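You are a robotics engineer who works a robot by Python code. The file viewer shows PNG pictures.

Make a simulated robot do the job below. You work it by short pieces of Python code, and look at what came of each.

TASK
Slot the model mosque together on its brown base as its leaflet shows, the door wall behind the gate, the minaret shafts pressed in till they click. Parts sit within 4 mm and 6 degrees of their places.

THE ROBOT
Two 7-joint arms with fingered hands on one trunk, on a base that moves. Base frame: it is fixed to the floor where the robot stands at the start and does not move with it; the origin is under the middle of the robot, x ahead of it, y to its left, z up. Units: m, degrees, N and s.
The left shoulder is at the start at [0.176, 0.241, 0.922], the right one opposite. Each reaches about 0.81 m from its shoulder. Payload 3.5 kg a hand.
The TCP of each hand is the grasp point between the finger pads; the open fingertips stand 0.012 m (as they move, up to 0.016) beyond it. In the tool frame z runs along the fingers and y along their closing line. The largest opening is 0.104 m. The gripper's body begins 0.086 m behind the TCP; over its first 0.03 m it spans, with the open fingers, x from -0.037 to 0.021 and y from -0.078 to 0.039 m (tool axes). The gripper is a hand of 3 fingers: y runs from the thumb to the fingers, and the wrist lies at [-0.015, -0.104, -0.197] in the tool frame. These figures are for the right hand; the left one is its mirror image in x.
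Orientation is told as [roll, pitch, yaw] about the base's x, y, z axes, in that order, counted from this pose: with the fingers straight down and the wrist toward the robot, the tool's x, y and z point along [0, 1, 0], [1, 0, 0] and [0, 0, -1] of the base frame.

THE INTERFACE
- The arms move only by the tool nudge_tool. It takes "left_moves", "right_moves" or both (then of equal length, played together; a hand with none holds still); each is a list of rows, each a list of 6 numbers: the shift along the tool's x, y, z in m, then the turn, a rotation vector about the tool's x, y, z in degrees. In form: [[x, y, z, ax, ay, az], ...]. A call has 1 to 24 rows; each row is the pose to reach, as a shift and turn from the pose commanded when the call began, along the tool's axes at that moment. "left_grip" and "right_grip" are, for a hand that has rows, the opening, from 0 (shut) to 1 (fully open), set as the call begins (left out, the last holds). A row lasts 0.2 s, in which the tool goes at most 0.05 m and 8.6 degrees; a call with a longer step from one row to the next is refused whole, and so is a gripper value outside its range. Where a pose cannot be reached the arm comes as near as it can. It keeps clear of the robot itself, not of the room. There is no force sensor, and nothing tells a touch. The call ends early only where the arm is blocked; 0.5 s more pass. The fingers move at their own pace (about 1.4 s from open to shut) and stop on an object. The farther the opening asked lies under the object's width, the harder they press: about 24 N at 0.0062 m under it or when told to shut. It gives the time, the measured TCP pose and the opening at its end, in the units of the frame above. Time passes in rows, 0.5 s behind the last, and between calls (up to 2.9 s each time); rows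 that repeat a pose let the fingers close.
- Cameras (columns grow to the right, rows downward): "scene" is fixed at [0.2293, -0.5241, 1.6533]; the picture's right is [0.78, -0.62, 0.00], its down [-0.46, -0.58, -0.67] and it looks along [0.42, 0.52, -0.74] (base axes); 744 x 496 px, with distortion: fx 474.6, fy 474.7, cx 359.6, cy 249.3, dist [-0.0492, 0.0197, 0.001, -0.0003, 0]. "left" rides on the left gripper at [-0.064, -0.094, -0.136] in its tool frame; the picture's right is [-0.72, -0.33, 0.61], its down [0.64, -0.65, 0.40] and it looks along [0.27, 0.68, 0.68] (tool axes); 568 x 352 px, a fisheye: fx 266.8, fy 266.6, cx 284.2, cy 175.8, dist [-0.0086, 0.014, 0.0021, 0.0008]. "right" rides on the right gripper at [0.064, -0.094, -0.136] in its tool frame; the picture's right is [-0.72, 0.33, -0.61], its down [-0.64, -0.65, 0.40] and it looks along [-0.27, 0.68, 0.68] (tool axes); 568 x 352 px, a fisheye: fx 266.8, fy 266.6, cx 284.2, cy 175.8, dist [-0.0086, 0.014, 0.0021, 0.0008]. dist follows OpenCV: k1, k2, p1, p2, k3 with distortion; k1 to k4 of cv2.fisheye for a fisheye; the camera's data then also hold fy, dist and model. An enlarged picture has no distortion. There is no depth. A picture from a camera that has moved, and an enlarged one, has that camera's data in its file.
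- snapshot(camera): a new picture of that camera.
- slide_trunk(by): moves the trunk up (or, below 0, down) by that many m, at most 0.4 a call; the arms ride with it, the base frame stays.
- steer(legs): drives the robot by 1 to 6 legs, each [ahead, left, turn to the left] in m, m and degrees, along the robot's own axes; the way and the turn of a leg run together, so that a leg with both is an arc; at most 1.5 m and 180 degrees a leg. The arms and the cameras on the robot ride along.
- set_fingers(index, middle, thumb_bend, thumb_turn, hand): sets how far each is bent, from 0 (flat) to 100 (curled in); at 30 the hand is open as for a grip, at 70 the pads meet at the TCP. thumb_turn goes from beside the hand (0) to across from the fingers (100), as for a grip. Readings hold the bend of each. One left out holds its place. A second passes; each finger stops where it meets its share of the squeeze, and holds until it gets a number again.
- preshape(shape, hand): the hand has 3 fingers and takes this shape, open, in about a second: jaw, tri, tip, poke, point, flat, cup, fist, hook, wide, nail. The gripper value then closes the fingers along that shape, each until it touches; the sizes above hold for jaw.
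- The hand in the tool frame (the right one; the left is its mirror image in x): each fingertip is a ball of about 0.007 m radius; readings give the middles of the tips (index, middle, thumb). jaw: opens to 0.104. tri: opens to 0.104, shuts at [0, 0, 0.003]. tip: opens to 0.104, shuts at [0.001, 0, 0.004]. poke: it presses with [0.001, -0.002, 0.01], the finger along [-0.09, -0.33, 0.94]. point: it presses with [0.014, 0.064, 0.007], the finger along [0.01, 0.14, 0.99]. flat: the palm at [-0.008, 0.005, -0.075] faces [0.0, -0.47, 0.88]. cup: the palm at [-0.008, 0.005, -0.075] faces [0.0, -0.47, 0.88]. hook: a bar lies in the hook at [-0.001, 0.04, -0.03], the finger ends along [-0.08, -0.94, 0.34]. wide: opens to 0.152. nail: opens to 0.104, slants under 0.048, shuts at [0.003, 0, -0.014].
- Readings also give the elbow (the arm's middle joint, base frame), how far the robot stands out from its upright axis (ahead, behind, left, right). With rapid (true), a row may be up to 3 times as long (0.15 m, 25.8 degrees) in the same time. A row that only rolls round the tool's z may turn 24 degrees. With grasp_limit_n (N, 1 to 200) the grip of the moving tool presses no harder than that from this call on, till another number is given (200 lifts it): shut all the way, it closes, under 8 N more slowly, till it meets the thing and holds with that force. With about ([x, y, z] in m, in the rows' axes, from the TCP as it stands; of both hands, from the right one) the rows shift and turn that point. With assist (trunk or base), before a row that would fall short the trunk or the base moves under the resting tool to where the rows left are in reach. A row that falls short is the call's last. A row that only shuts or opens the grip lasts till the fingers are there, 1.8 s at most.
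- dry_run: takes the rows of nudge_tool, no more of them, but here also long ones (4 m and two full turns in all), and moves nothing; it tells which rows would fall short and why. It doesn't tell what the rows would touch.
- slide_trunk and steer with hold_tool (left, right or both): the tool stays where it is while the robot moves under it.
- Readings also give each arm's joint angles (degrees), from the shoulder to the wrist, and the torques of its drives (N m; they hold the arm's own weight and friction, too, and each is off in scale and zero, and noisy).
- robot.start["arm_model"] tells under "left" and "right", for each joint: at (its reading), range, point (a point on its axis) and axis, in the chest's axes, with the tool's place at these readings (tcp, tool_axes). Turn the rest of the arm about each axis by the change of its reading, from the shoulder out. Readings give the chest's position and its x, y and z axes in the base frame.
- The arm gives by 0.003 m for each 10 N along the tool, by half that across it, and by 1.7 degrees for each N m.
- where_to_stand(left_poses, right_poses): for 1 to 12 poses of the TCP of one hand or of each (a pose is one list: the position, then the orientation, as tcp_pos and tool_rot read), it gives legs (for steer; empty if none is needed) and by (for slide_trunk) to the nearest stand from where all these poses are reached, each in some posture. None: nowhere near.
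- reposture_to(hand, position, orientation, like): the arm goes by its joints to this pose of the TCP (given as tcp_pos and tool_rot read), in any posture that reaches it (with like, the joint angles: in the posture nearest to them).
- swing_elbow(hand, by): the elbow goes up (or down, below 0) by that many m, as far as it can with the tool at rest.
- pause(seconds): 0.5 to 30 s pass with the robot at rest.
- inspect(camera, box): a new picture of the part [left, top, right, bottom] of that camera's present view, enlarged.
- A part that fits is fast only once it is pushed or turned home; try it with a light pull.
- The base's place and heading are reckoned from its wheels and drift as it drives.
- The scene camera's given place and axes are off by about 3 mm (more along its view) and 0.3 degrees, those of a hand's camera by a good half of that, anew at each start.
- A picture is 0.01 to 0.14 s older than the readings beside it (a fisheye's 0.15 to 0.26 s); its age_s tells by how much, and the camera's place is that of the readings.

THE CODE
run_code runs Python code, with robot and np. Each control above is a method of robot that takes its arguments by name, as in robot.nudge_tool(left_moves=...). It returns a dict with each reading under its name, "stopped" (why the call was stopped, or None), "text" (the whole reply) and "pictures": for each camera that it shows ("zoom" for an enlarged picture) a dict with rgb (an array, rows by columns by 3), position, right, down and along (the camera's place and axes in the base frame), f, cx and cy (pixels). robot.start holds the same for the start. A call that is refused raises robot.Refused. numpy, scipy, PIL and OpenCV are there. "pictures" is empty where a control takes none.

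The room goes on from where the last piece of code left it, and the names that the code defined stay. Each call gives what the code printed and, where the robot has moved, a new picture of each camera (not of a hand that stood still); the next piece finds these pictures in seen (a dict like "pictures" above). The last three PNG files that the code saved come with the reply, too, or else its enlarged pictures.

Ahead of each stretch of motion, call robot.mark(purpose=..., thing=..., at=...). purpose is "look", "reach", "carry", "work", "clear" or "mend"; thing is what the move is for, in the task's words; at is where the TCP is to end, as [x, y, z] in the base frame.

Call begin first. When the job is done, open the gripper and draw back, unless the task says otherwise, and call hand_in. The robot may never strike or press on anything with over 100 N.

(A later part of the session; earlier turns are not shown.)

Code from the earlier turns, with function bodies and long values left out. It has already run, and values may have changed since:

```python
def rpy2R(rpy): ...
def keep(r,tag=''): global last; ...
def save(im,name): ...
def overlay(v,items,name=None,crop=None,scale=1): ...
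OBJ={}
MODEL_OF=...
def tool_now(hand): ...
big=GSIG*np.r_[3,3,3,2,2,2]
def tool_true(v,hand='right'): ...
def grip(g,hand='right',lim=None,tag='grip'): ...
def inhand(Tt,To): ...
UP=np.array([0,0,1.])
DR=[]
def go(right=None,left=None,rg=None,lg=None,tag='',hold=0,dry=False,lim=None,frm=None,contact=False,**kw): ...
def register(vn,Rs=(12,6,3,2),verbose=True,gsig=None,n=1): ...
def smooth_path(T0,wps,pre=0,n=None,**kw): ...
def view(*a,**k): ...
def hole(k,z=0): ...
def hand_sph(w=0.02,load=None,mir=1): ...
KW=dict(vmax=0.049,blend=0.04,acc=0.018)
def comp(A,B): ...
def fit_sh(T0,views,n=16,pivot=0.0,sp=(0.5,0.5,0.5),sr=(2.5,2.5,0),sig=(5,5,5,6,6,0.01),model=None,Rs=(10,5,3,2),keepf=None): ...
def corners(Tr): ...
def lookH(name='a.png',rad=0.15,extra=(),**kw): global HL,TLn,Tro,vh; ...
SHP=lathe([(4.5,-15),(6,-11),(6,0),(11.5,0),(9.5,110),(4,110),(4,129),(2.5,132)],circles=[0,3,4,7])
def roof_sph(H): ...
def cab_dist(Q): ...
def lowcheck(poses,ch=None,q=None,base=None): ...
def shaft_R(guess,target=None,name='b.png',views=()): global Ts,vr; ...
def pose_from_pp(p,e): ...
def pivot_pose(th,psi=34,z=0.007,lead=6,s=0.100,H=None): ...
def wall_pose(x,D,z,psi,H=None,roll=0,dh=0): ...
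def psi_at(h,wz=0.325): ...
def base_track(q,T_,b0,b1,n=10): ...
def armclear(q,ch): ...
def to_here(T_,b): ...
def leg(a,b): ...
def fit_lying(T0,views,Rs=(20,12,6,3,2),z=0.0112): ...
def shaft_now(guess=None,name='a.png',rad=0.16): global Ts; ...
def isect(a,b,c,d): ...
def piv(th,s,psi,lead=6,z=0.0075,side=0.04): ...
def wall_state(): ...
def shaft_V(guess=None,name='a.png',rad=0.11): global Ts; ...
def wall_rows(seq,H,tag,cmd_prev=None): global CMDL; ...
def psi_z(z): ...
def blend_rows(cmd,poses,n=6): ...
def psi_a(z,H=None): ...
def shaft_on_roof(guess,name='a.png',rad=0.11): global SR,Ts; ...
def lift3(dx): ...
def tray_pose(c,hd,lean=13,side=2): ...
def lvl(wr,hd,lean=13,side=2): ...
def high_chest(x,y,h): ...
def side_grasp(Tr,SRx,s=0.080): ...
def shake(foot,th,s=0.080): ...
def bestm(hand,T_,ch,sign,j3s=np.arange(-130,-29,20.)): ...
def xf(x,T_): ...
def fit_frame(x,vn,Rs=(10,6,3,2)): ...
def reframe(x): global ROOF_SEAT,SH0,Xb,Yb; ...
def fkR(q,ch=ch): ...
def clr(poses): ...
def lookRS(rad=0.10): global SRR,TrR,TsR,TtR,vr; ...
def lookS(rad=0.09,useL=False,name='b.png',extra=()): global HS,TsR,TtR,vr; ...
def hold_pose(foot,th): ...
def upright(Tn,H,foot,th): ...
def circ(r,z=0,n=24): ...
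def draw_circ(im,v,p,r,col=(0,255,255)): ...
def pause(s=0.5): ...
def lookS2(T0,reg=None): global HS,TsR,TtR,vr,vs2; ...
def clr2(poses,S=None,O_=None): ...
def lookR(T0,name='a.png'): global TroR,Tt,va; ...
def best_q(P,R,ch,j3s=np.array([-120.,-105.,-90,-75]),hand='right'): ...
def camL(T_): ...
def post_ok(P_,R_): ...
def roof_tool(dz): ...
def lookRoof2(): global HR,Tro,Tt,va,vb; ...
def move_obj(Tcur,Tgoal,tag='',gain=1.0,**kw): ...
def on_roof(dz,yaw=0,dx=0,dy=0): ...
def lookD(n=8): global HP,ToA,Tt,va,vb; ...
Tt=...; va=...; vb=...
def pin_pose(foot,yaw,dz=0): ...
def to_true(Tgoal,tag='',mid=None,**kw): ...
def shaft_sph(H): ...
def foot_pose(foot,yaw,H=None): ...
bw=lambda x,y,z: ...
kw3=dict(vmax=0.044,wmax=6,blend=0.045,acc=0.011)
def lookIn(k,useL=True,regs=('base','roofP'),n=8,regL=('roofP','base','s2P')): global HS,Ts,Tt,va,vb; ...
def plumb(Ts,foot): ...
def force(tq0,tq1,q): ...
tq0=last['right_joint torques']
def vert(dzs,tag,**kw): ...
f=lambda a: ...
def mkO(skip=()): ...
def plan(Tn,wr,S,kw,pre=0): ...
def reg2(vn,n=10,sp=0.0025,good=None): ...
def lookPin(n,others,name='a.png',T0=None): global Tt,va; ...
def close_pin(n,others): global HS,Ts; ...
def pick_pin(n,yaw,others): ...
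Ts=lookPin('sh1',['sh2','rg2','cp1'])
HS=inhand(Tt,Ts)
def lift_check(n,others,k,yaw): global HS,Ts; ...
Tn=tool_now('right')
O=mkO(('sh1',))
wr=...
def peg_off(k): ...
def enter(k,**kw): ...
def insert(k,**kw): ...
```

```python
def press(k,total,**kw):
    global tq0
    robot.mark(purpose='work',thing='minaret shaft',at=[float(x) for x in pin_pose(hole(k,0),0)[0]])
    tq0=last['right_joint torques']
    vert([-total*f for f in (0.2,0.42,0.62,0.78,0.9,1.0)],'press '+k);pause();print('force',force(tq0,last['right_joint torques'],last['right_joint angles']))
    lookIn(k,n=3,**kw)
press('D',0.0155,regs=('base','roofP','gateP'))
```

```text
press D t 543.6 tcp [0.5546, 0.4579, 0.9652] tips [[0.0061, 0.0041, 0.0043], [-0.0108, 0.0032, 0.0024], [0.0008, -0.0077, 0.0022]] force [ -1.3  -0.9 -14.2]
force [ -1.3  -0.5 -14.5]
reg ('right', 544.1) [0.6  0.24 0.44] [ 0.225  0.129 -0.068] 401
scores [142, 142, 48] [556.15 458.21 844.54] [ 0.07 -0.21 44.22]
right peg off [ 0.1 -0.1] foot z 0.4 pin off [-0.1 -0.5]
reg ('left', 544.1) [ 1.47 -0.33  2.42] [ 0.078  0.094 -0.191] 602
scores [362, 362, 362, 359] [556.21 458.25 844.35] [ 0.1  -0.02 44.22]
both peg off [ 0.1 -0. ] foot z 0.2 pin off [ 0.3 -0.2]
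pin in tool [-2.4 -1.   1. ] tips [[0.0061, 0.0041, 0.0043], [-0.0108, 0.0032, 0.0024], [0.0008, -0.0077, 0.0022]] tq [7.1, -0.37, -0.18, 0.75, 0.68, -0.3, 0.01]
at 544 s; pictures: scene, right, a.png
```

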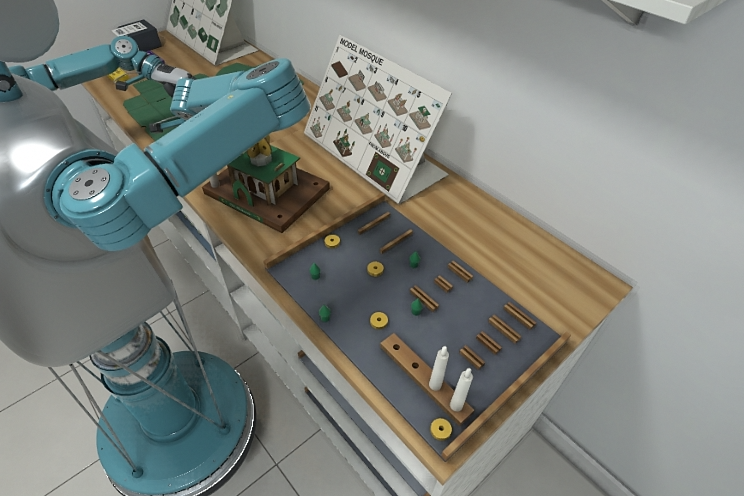

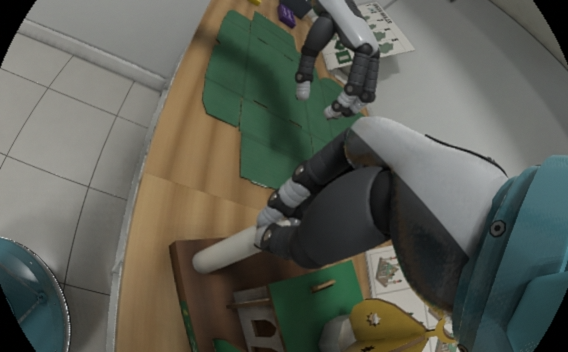

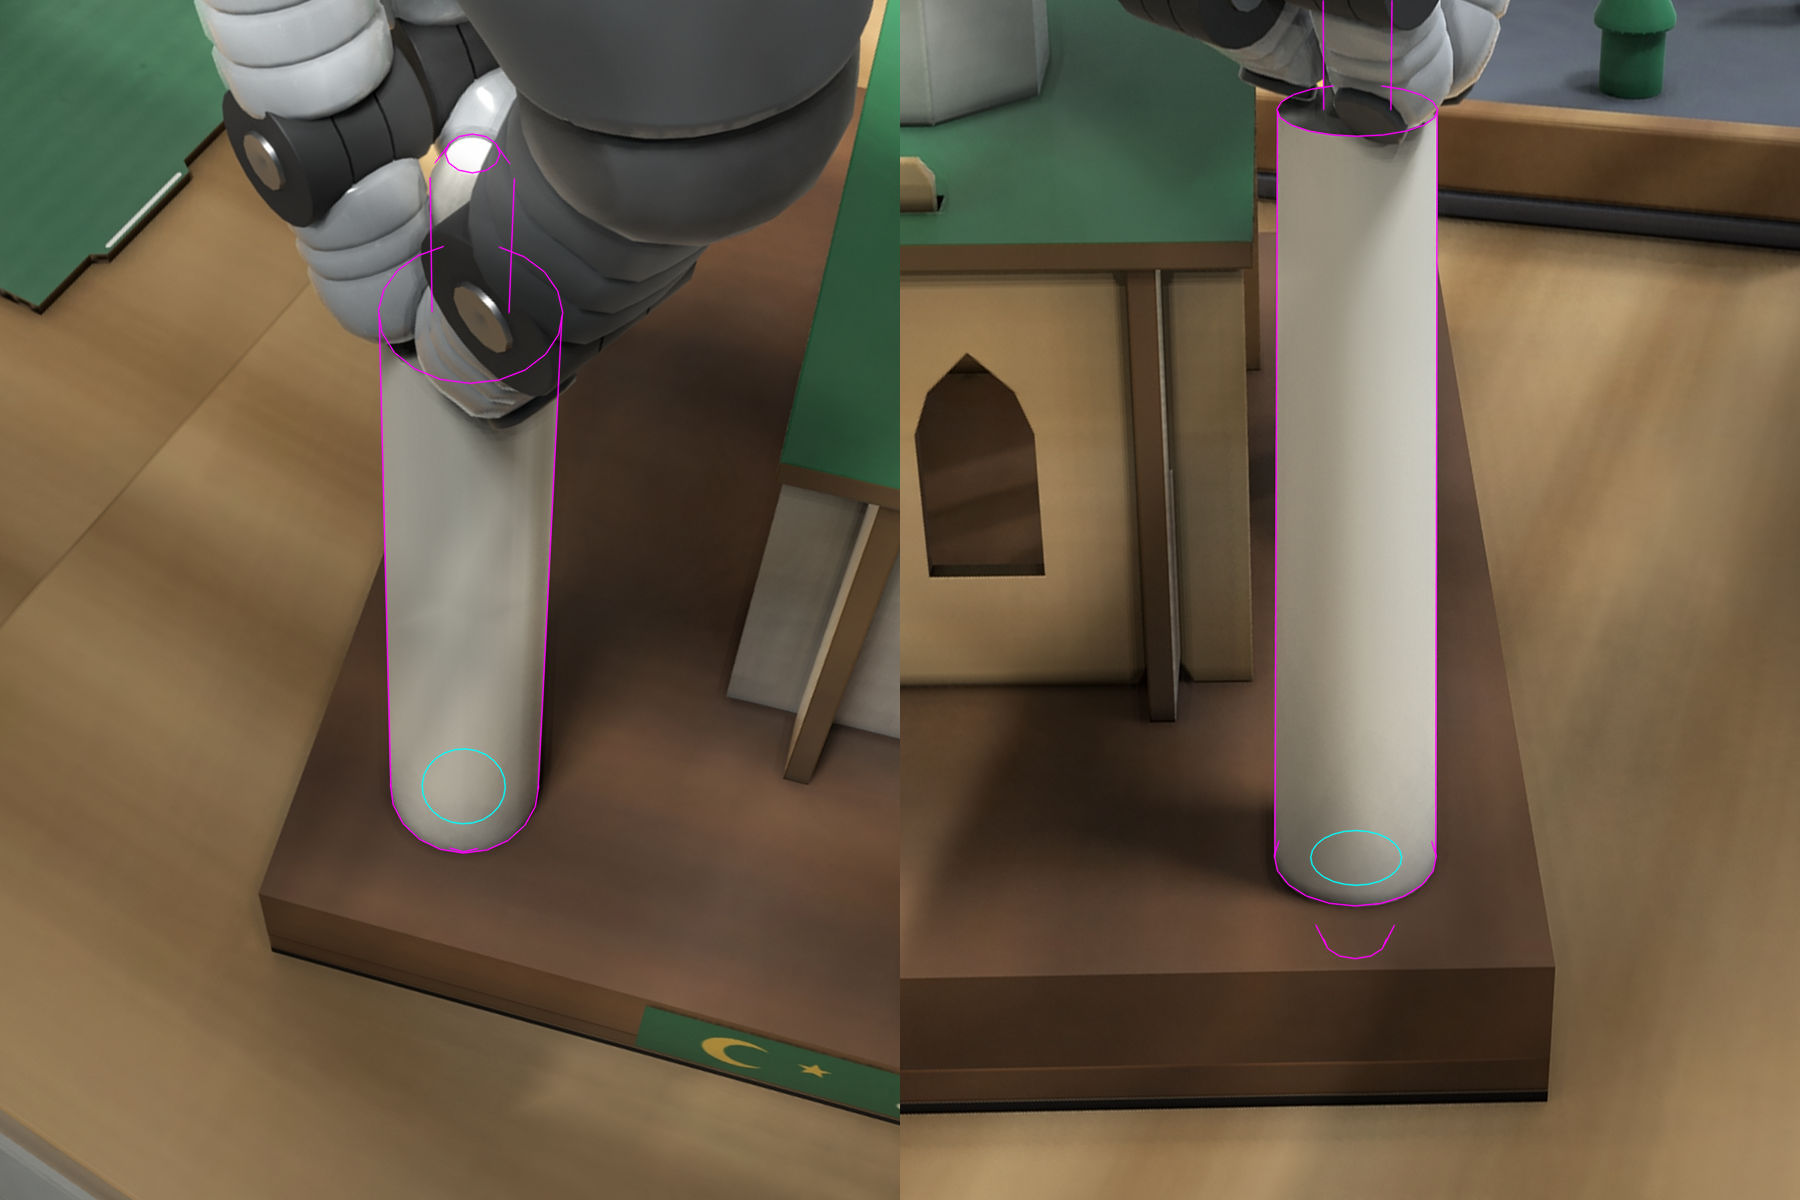

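```python
def pull(k,more,up,**kw):
    vert(([-more,-more] if more>0 else [])+[-more+up*f for f in (0.35,0.65,0.85,1.0)],'press+pull '+k);pause();print('force',force(tq0,last['right_joint torques'],last['right_joint angles']))
    lookIn(k,n=4,**kw)
pull('D',0.0015,0.0112,regs=('base','roofP','gateP'))
```

```text
press+pull D t 545.7 tcp [0.5524, 0.4581, 0.9674] tips [[0.0059, 0.0046, 0.0034], [-0.0108, 0.0032, 0.0024], [0.0008, -0.0077, 0.0022]] force [-0.8 -2.   1.8]
force [-0.  -1.2  1. ]
reg ('right', 546.2) [ 0.46  0.17 -0.39] [ 0.247  0.021 -0.126] 394
scores [136, 136, 136, 21] [556.15 458.21 844.54] [ 0.18 -0.19 44.25]
right peg off [ 0.1 -0. ] foot z 0.4 pin off [ 0.1 -0.6]
reg ('left', 546.2) [ 1.44 -0.02  2.67] [ 0.077  0.089 -0.206] 614
scores [348, 348, 348, 342] [556.25 458.3  844.29] [ 0.22 -0.07 44.25]
both peg off [0.2 0. ] foot z 0.2 pin off [ 0.4 -0.4]
pin in tool [-2.7  0.1  2. ] tips [[0.0059, 0.0046, 0.0034], [-0.0108, 0.0032, 0.0024], [0.0008, -0.0077, 0.0022]] tq [12.84, 1.01, 5.45, -0.6, -0.44, 0.21, 0.13]
at 546 s; pictures: scene, a.png
```

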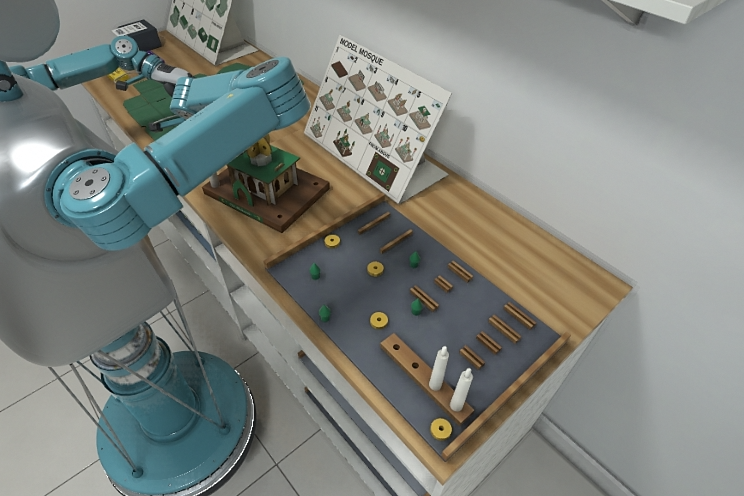

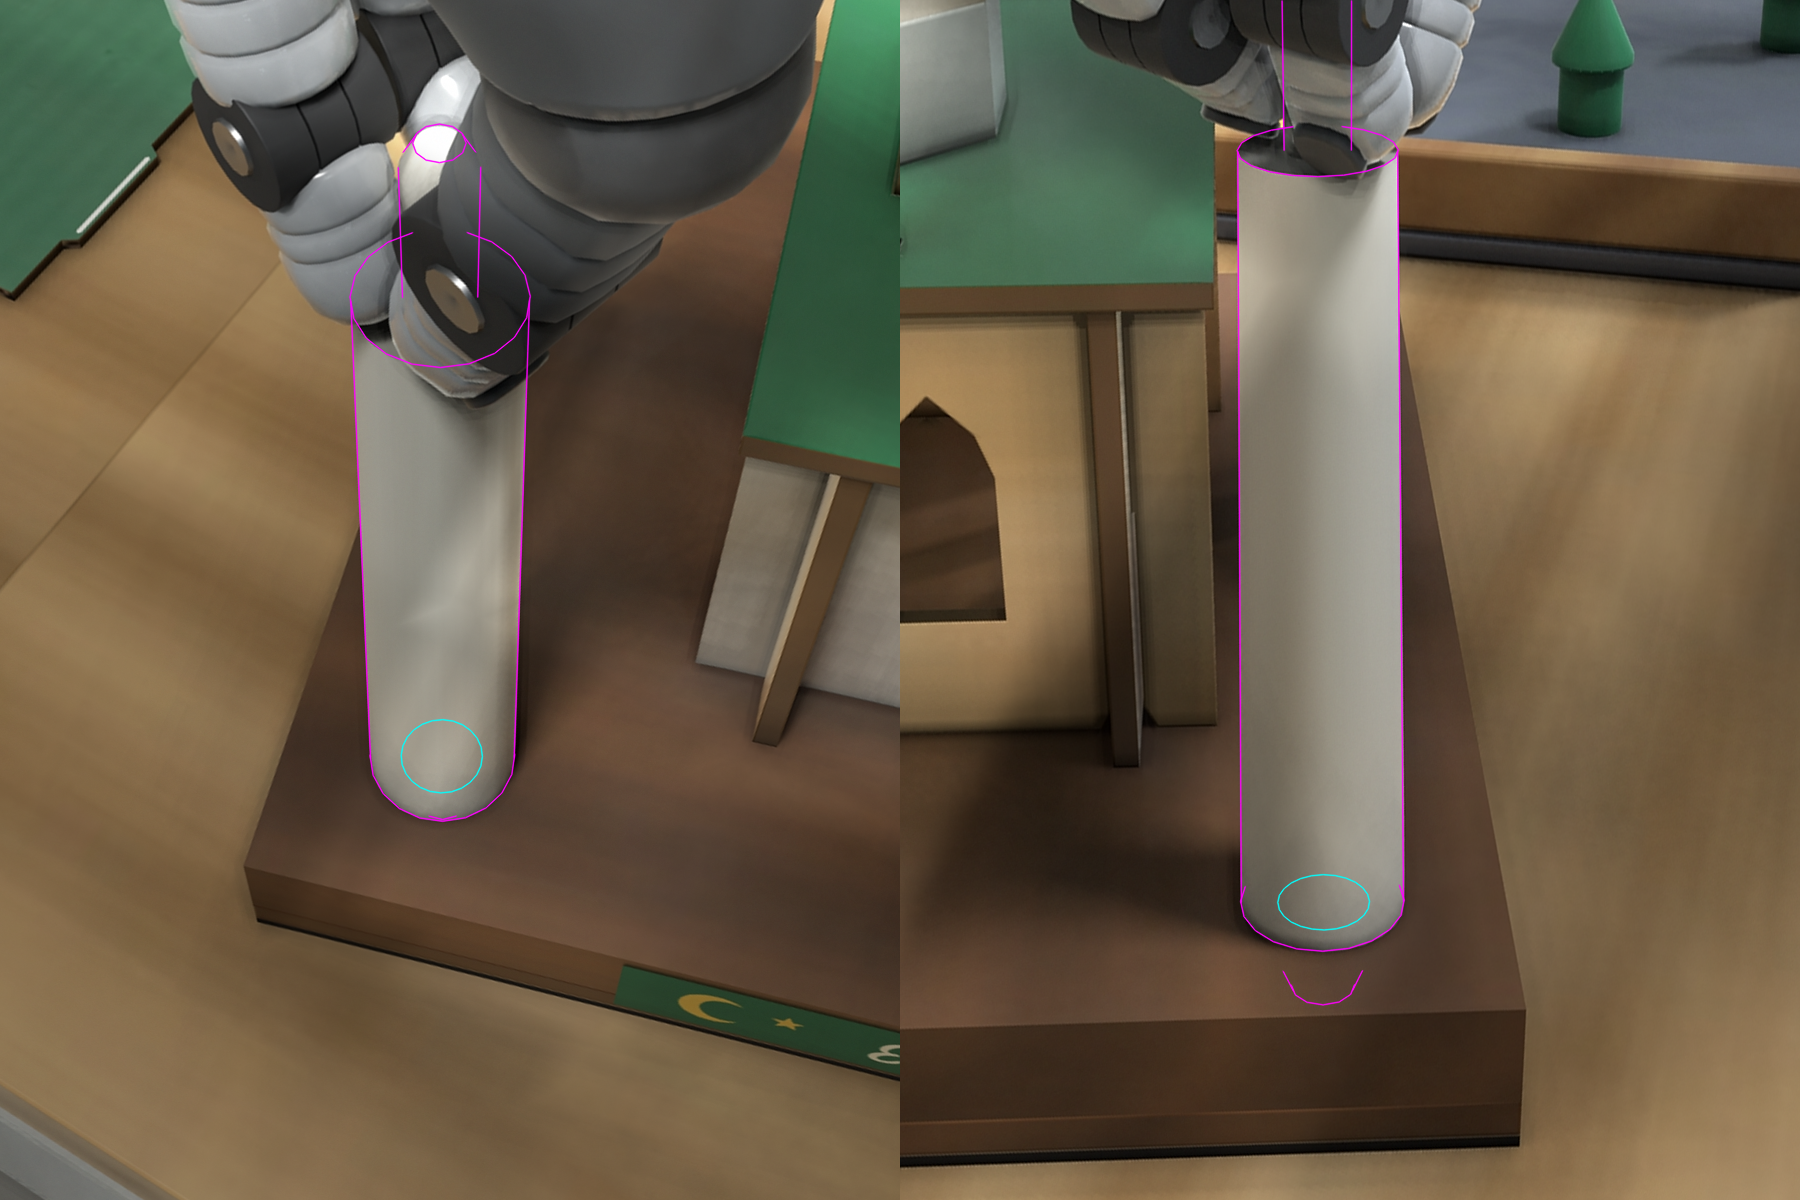

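```python
vert([0.0013,0.0025],'pull D');pause();print('force',force(tq0,last['right_joint torques'],last['right_joint angles']))
lookIn('D',n=4,regs=('base','roofP','gateP'))
```

```text
pull D t 546.8 tcp [0.5531, 0.4592, 0.9661] tips [[0.0059, 0.0046, 0.0034], [-0.0102, 0.0037, 0.0034], [0.0008, -0.0077, 0.0022]] force [ 0.7 -0.6  5.6]
force [ 0.9 -0.5  6.1]
reg ('right', 547.3) [ 1.07 -0.51 -1.18] [ 0.194  0.027 -0.149] 409
scores [142, 142, 142, 142] [556.07 458.22 844.65] [ 0.2  -0.17 44.28]
right peg off [-0. -0.] foot z 0.5 pin off [ 0.  -0.6]
reg ('left', 547.3) [ 2.81 -0.5   1.42] [ 0.18   0.121 -0.199] 589
scores [378, 378, 378, 360] [556.25 458.31 844.07] [ 0.21 -0.02 44.28]
both peg off [0.1 0. ] foot z -0.1 pin off [ 0.5 -0.3]
pin in tool [-2.7 -0.1  3.2] tips [[0.0059, 0.0046, 0.0034], [-0.0102, 0.0037, 0.0034], [0.0008, -0.0077, 0.0022]] tq [14.56, 2.04, 7.57, -1.14, -0.99, 0.54, 0.21]
at 547 s; pictures: scene, a.png
```

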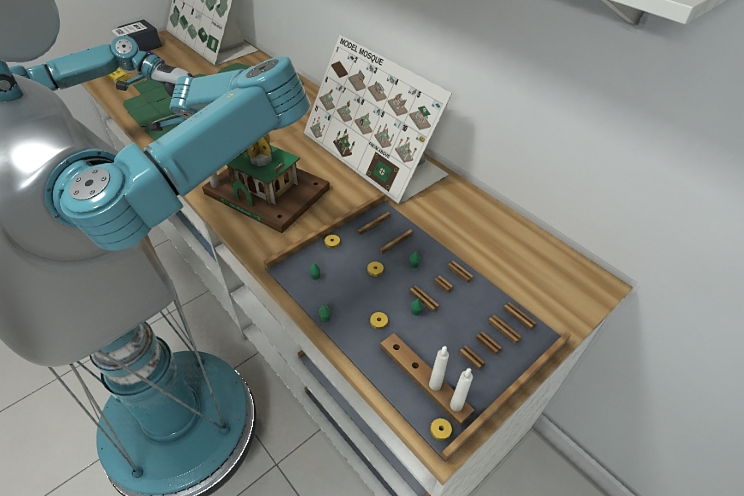

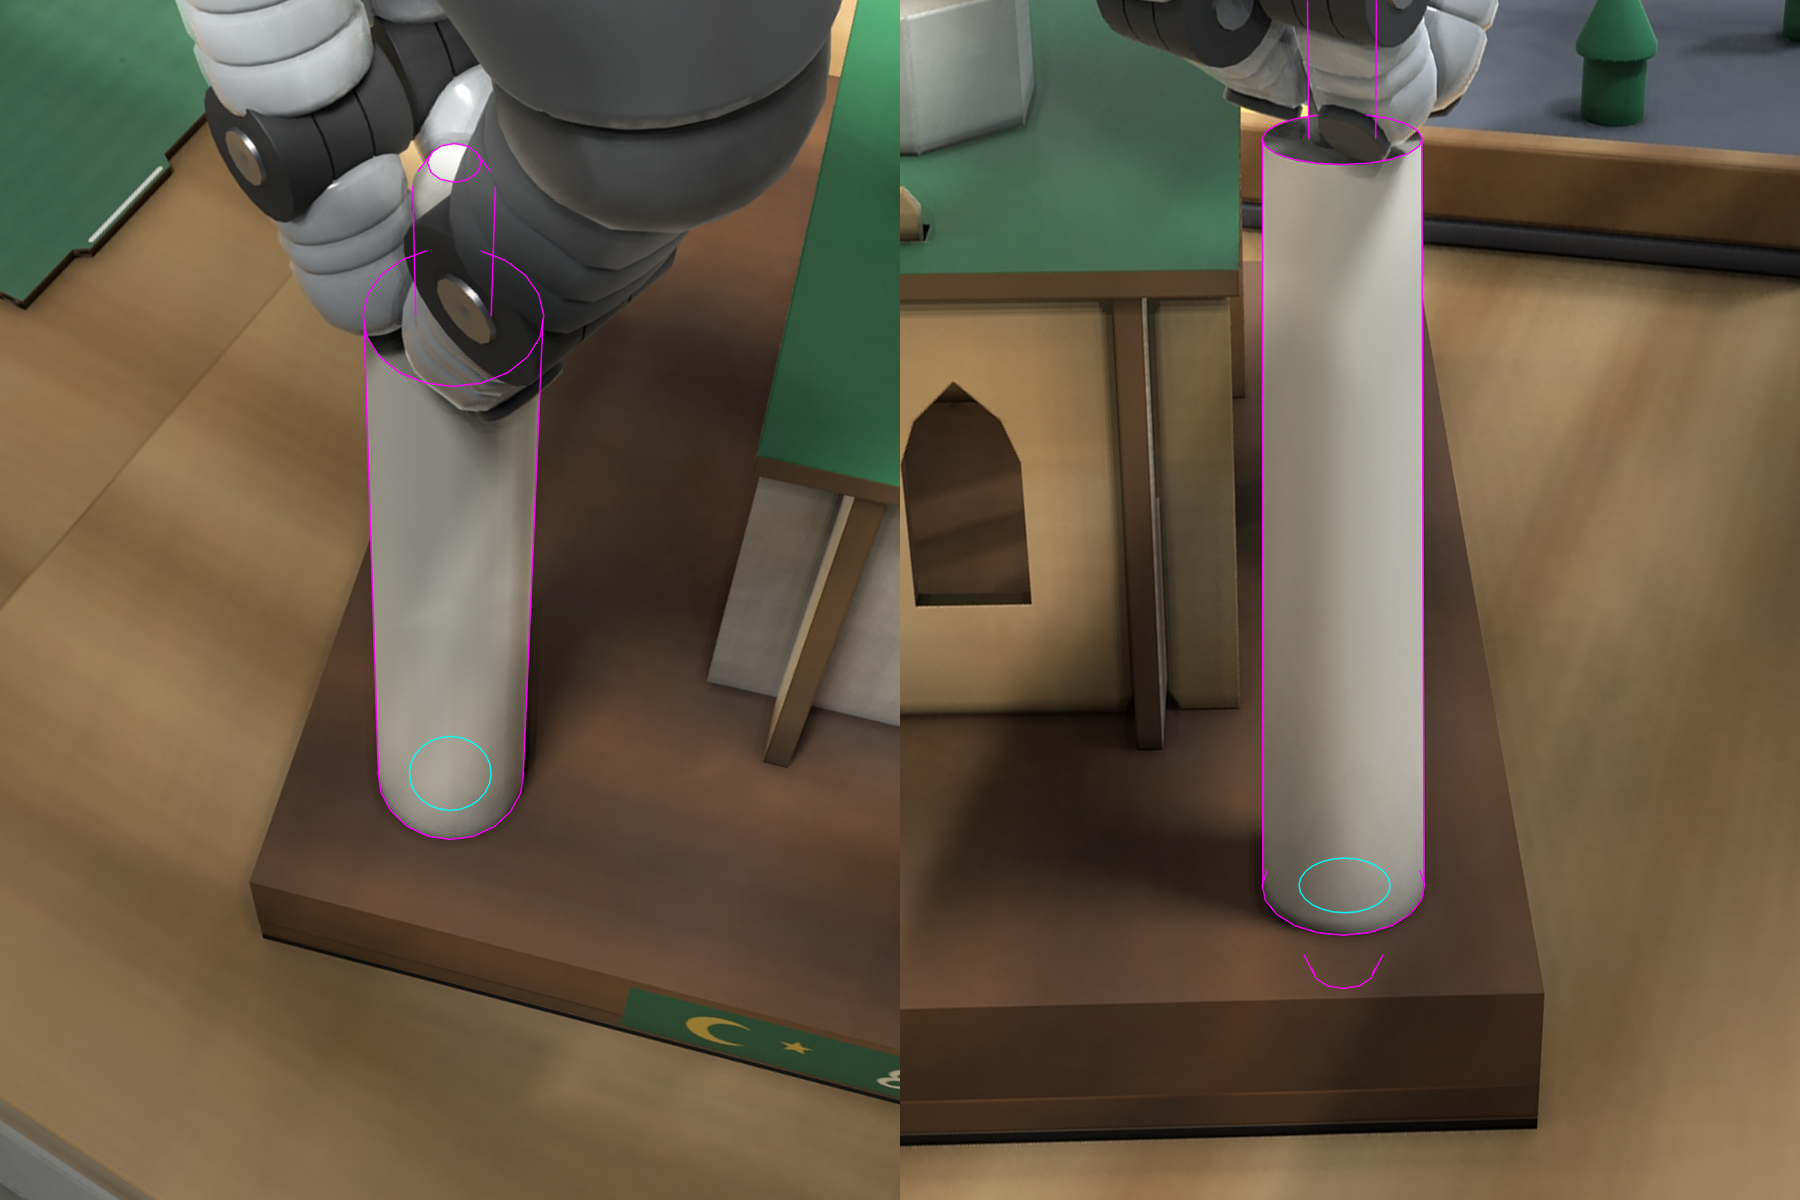

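```python
OBJ['shD']=(hole('D',0)+[0.0001,0,0],Ts[1]);MODEL_OF['shD']=MODEL_OF['shA']
PINXY=np.array([0.0006,0.0,0])
def leave_to(n,yaw,via):
    Tn=tool_now('right');robot.mark(purpose='clear',thing='minaret shaft',at=[float(x) for x in Tn[0]+[0,0,0.045]])
    grip(0.22)
    if last['right_width']<0.018: print('not open');return
    Tn=tool_now('right');H_=pin_pose(OBJ[n][0],yaw,0.03)
    wr=[(Tn[0]+[0,0,0.045],Tn[1])]+via+[(H_[0]+[0.005,0.04,0.02],H_[1]),H_]
    global O;O=mkO();plan(Tn,wr,hand_sph(0.024),KW)
    cl=clr2(smooth_path(Tn,wr,n=90,**KW)[6:],hand_sph(0.024))
    if min(v[0] for v in cl.values())<4: print('too near',cl);return
    robot.mark(purpose='reach',thing='minaret shaft',at=[float(x) for x in pin_pose(OBJ[n][0],yaw)[0]])
    DR.clear();go(right=wr,frm=Tn,tag='to '+n,**KW);pause();return True
if leave_to('sh2',12,[(bw(-0.085,-0.05,1.035),rpy2R([0,0,58]))]):
    Ts=lookPin('sh2',['sh2','sh3','rg3','cp1'])
```

```text
t 548.3 w 0.0231 [61.0, 61.0, 61.0, 100.0] [[0.0055, 0.0192, 0.0047], [-0.0109, 0.0193, 0.0046], [-0.0002, -0.0192, 0.0035]] [0.5534, 0.4587, 0.9686] [-0.6, -2.8, 65.2]
rows 20 {'dome': (34, 21), 'sh2': (15, 89), 'sh3': (40, 89), 'shD': (8, 1)} q end [136, 116, -111, 86, 91, -72, -32] margin 5 j6max -44 err 0.3 acc 35
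right t 552.7 rows 20 at [ 591.6 -310.6  999.2] [-0.19  0.02 12.01] err [ 2.7 -1.1  2.4] [-0.19 -0.02  0.01] w 0.0238 q [134.9, 115.2, -109.7, 85.2, 92.3, -71.9, -32.5] tq [1.13, -8.42, 5.82, 2.04, 0.25, 0.49, 0.17]
reg ('right', 553.2) [-0.49 -0.4  -0.52] [ 0.09   0.008 -0.163] 348
scores [139, 139, 139, 139, 139, 139] [ 588.77 -308.85  844.23] [ 0.03 -0.03 -1.24]
pin in tool [ 2.9 -1.6 35.2] foot off [ 0.1  0.  -0.1] axis [-0.    -0.001  1.   ]
at 553 s; pictures: scene, right, a.png
```

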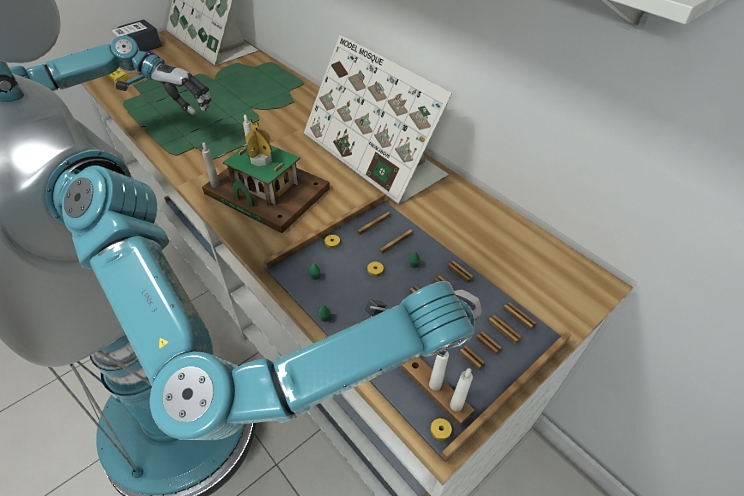

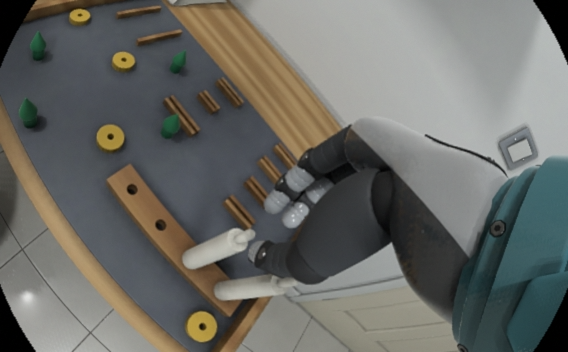

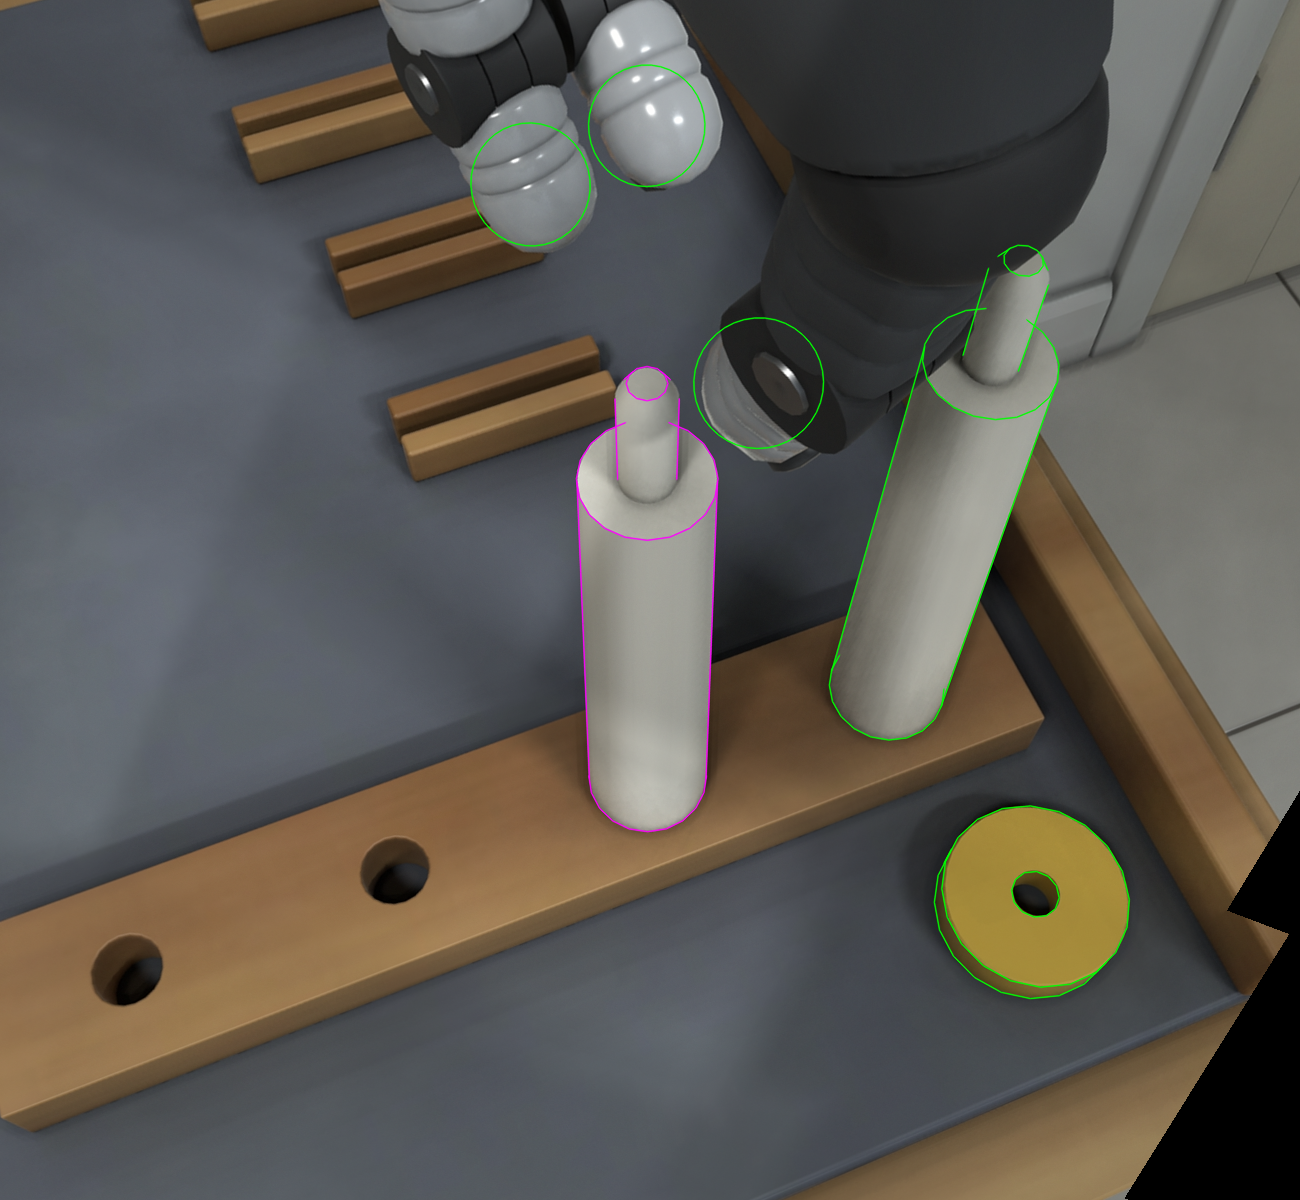

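```python
def close_pin(n,others):
    global Ts,HS
    Ts=lookPin(n,others)
    pin=Tt[1].T@(Ts[0]+Ts[1][:,2]*0.119-Tt[0]);d=pin-np.array([0.0006,0.0,0.0026]);print('trim',np.round(d*1000,1))
    if np.abs(d).max()>0.004: print('too far off');return False
    r=keep(robot.nudge_tool(right_moves=[[float(x) for x in d]+[0,0,0]]*7,right_grip=0.0,grasp_limit_n=4.5),'grip pin');print(r['clock'],r['right_fingertips'])
    pause();print(last['right_fingertips'])
    Ts=lookPin(n,others);HS=inhand(Tt,Ts);return True
def pick_pin(n,yaw,others):
    G_=pin_pose(Ts[0],yaw,-0.0005)
    to_true(G_,'down '+n,mid=[(G_[0]+[0,0,0.016],G_[1])]);pause()
    return close_pin(n,others)
pick_pin('sh2',12,['sh3','rg3'])
```

```text
right t 555.1 rows 5 at [ 586.9 -307.9  965.3] [-0.16  0.09 12.49] err [-2.6  1.1 -1.5] [-0.08  0.07  0.33] w 0.0238 q [134.4, 117.1, -114.4, 85.5, 93.2, -66.9, -34.8] tq [1.01, -8.33, 5.76, 2.11, 0.3, 0.41, 0.19]
reg ('right', 555.6) [-0.14 -0.96 -0.14] [ 0.101 -0.057 -0.136] 181
scores [133, 133, 133, 133, 132, 132] [ 588.76 -308.75  844.17] [ 0.12 -0.02 -1.24]
pin in tool [-0.5  1.9  2. ] foot off [ 0.   0.2 -0.1] axis [-0.    -0.002  1.   ]
trim [-1.1  1.9 -0.6]
557.1 [[0.0061, 0.0058, 0.0036], [-0.0111, 0.0045, 0.0028], [0.0002, -0.0108, 0.0031]]
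[[0.0058, 0.0049, 0.0046], [-0.0119, 0.0038, 0.0034], [-0.0004, -0.0096, 0.0021]]
reg ('right', 557.6) [-0.02  0.11 -0.91] [ 0.036 -0.004 -0.126] 229
scores [108, 108, 108, 108, 108, 108] [ 588.27 -309.32  844.53] [ 0.95 -0.15 -1.24]
pin in tool [-1.1 -1.7  2.1] foot off [-0.4 -0.4  0.2] axis [-0.003 -0.016  1.   ]
at 558 s; pictures: scene, right, a.png
```

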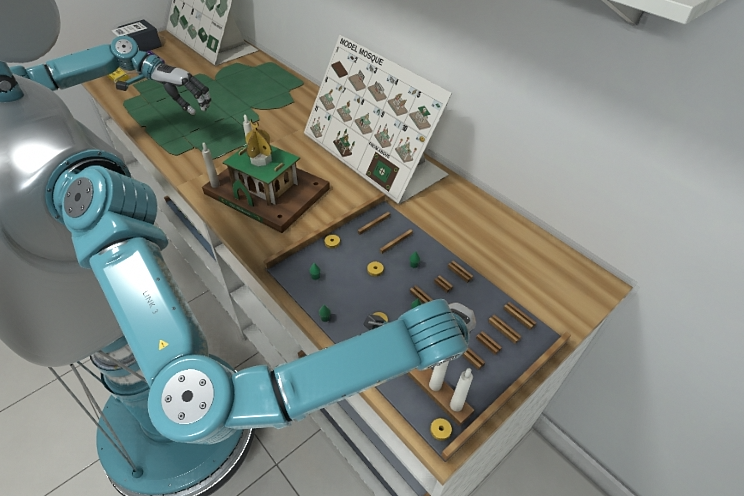

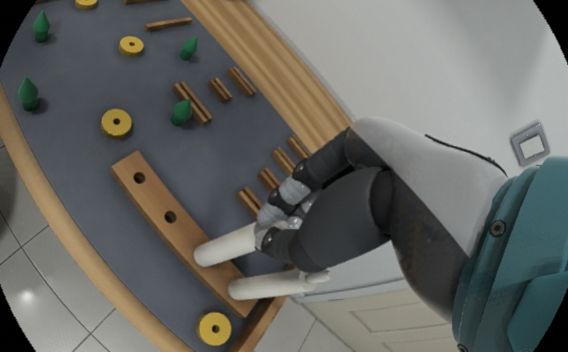

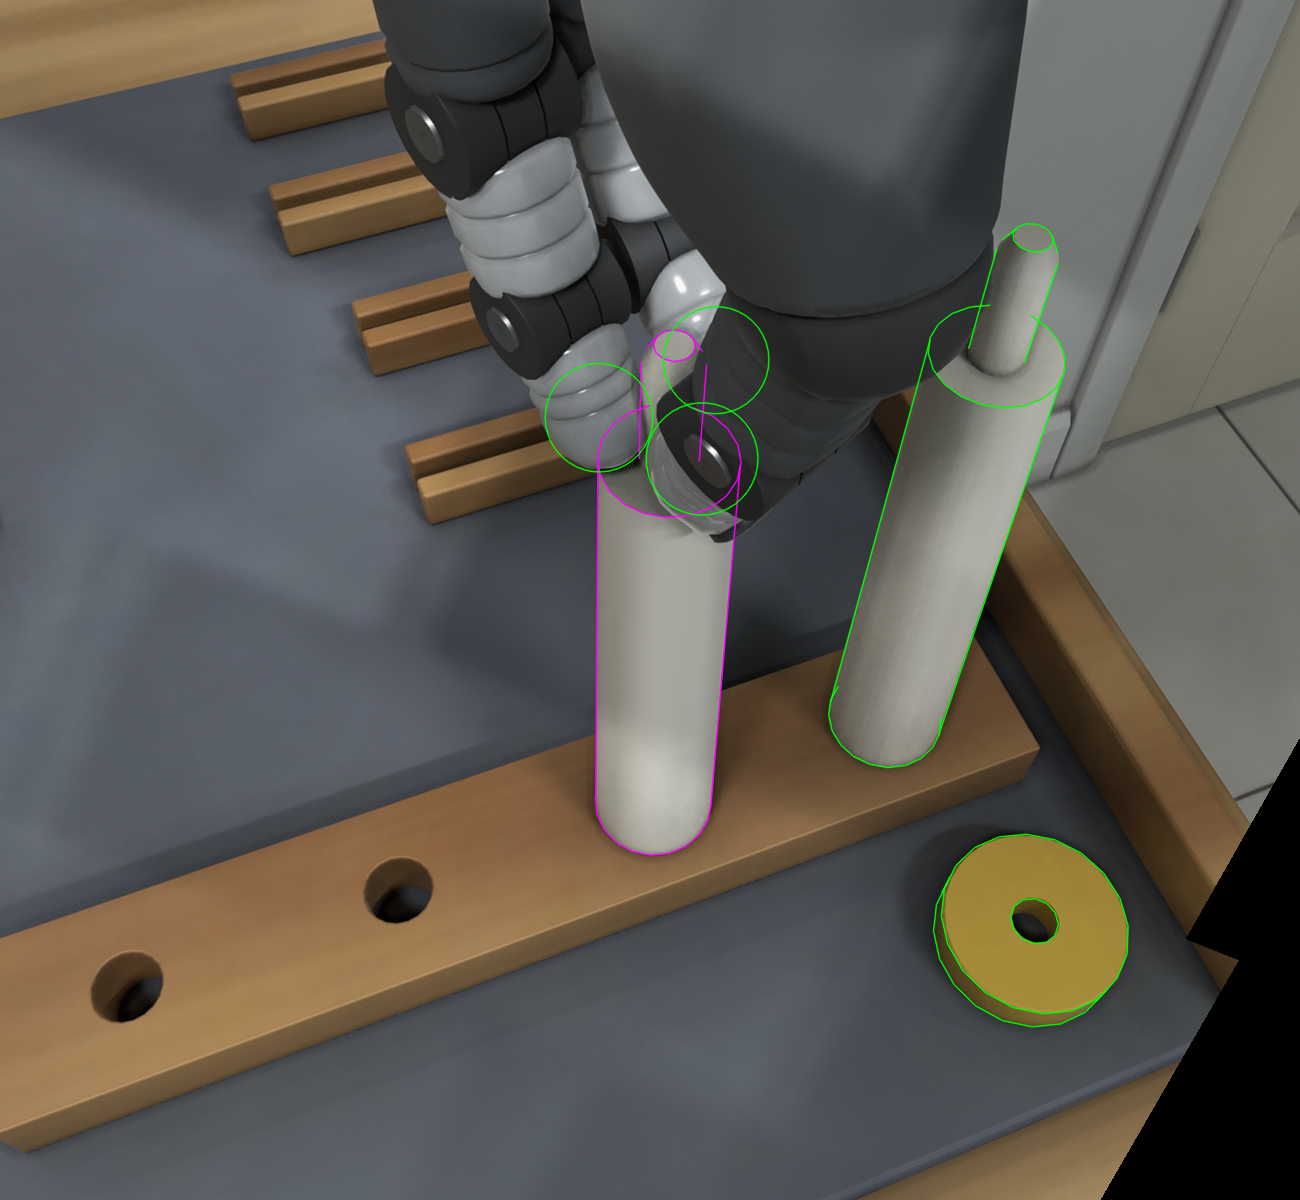

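```python
def hover_pose(k,yaw,z):
    R_=rpy2R([0,-2.7,yaw]);return hole(k,0)+[0,0,0.119+z]-R_@np.array([-0.0023,0.0005,0.0025]),R_
def carry_sh(n,k,yaw,via):
    global O
    Tn=tool_now('right');O=mkO((n,));d=(OBJ[n][0]-(Ts[0]+Ts[1][:,2]*0.119))[:2]*0.6
    wr=[(Tn[0]+np.r_[d,0.04],Tn[1]),(Tn[0]+[0.025,0.05,0.085],Tn[1])]+via+[hover_pose(k,yaw,0.07),hover_pose(k,yaw,0.027)]
    S_=np.r_[hand_sph(0.004),shaft_sph(HS)];p=plan(Tn,wr,S_,kw3);cl=clr2(smooth_path(Tn,wr,n=90,**kw3),S_);print(np.round([x[0]-Tn[0] for x in p[:4]],4).tolist())
    if len(p)>24 or min(v[0] for k_,v in cl.items() if k_!='base')<15: print('not ok');return False
    robot.mark(purpose='carry',thing='minaret shaft',at=[float(x) for x in hover_pose(k,yaw,0)[0]])
    go(right=wr,frm=Tn,tag='carry '+n,**kw3);pause(1.0);OBJ.pop(n,None);return True
def lookIn2(k,regs=('base','roofP'),n=8,**kw):
    global va,vb,Tt,Ts,HS
    h=hole(k,0);Te=comp(tool_now('right'),HS)
    va=view('right',h+[0,0,0.05],0.13,W=1400,H=1300,up=UP);register([(va,list(regs))],gsig=big);Tt=tool_true(va)
    vz=view('right',Te[0]+[0,0,0.05],0.06,W=900,H=1200,up=UP);vz['occ']=False
    Ts=fit_sh(comp(Tt,HS),[vz],n=n,pivot=0.119,sp=(0.5,0.5,0.4),sr=(1.5,1.5,0),model=SHP,Rs=(16,10,5,3,2),sig=(3,3,2,4,4,0.01))
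    rep=lambda nm,T_:print(nm,'peg off',np.round((T_[0]-T_[1][:,2]*0.013-h)[:2]*1000,1),'foot z',round((T_[0]-h)[2]*1000,1),'pin off',np.round((T_[0]+T_[1][:,2]*0.119-h)[:2]*1000,1))
    rep('right',Ts)
    vy=view('scene',Te[0]+[0,0,0.03],0.05,W=900,H=1200,up=UP);vy['occ']=False
    HS=inhand(Tt,Ts);print('pin in tool',np.round((HS[0]+HS[1][:,2]*0.119)*1000,1),'tips',last['right_fingertips'],'tq',last['right_joint torques'])
    save(np.hstack([draw_circ(overlay(v_,[(SHP,Ts,(255,0,255))]),v_,h,0.0065) for v_ in (vz,vy)]),'a.png')
lookInL=lookIn
if carry_sh('sh2','B',50,[(bw(0.07,-0.2,1.045),rpy2R([0,-2.5,46]))]):
    lookIn2('B',n=12)
```

```text
rows 21 {'house': (21, 88), 'sh3': (28, 0), 'base': (10, 89), 'roof': (20, 81)} q end [112, 33, -117, 92, 87, -34, 24] margin 29 j6max -34 err 0.2 acc 28
[[0.0001, 0.0003, 0.009], [0.0006, 0.0015, 0.0279], [0.0066, 0.0136, 0.0512], [0.0202, 0.0414, 0.0741]]
right t 562.2 rows 21 at [761.4 292.1 993.7] [ 0.26 -2.84 49.71] err [2.5 1.  1.1] [ 0.27  0.11 -0.27] w 0.0026 q [111.8, 32.7, -116.5, 91.3, 87.2, -33.6, 23.6] tq [14.48, 0.09, 5.68, -0.86, -0.15, 0.62, 0.18]
reg ('right', 563.2) [-0.17 -1.38 -0.7 ] [ 0.26  -0.12  -0.104] 380
scores [152, 152, 152, 152, 152, 152] [760.69 290.71 872.76] [ 1.46  0.5  36.04]
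right peg off [-0.6  0.8] foot z 28.6 pin off [ 2.3 -1.2]
pin in tool [-2.6 -0.6  1.8] tips [[0.0058, 0.0049, 0.0024], [-0.0114, 0.0041, 0.0028], [-0.0004, -0.0096, 0.0021]] tq [14.94, -0.33, 5.87, -1.13, -0.09, 0.57, 0.15]
at 563 s; pictures: scene, right, a.png
```

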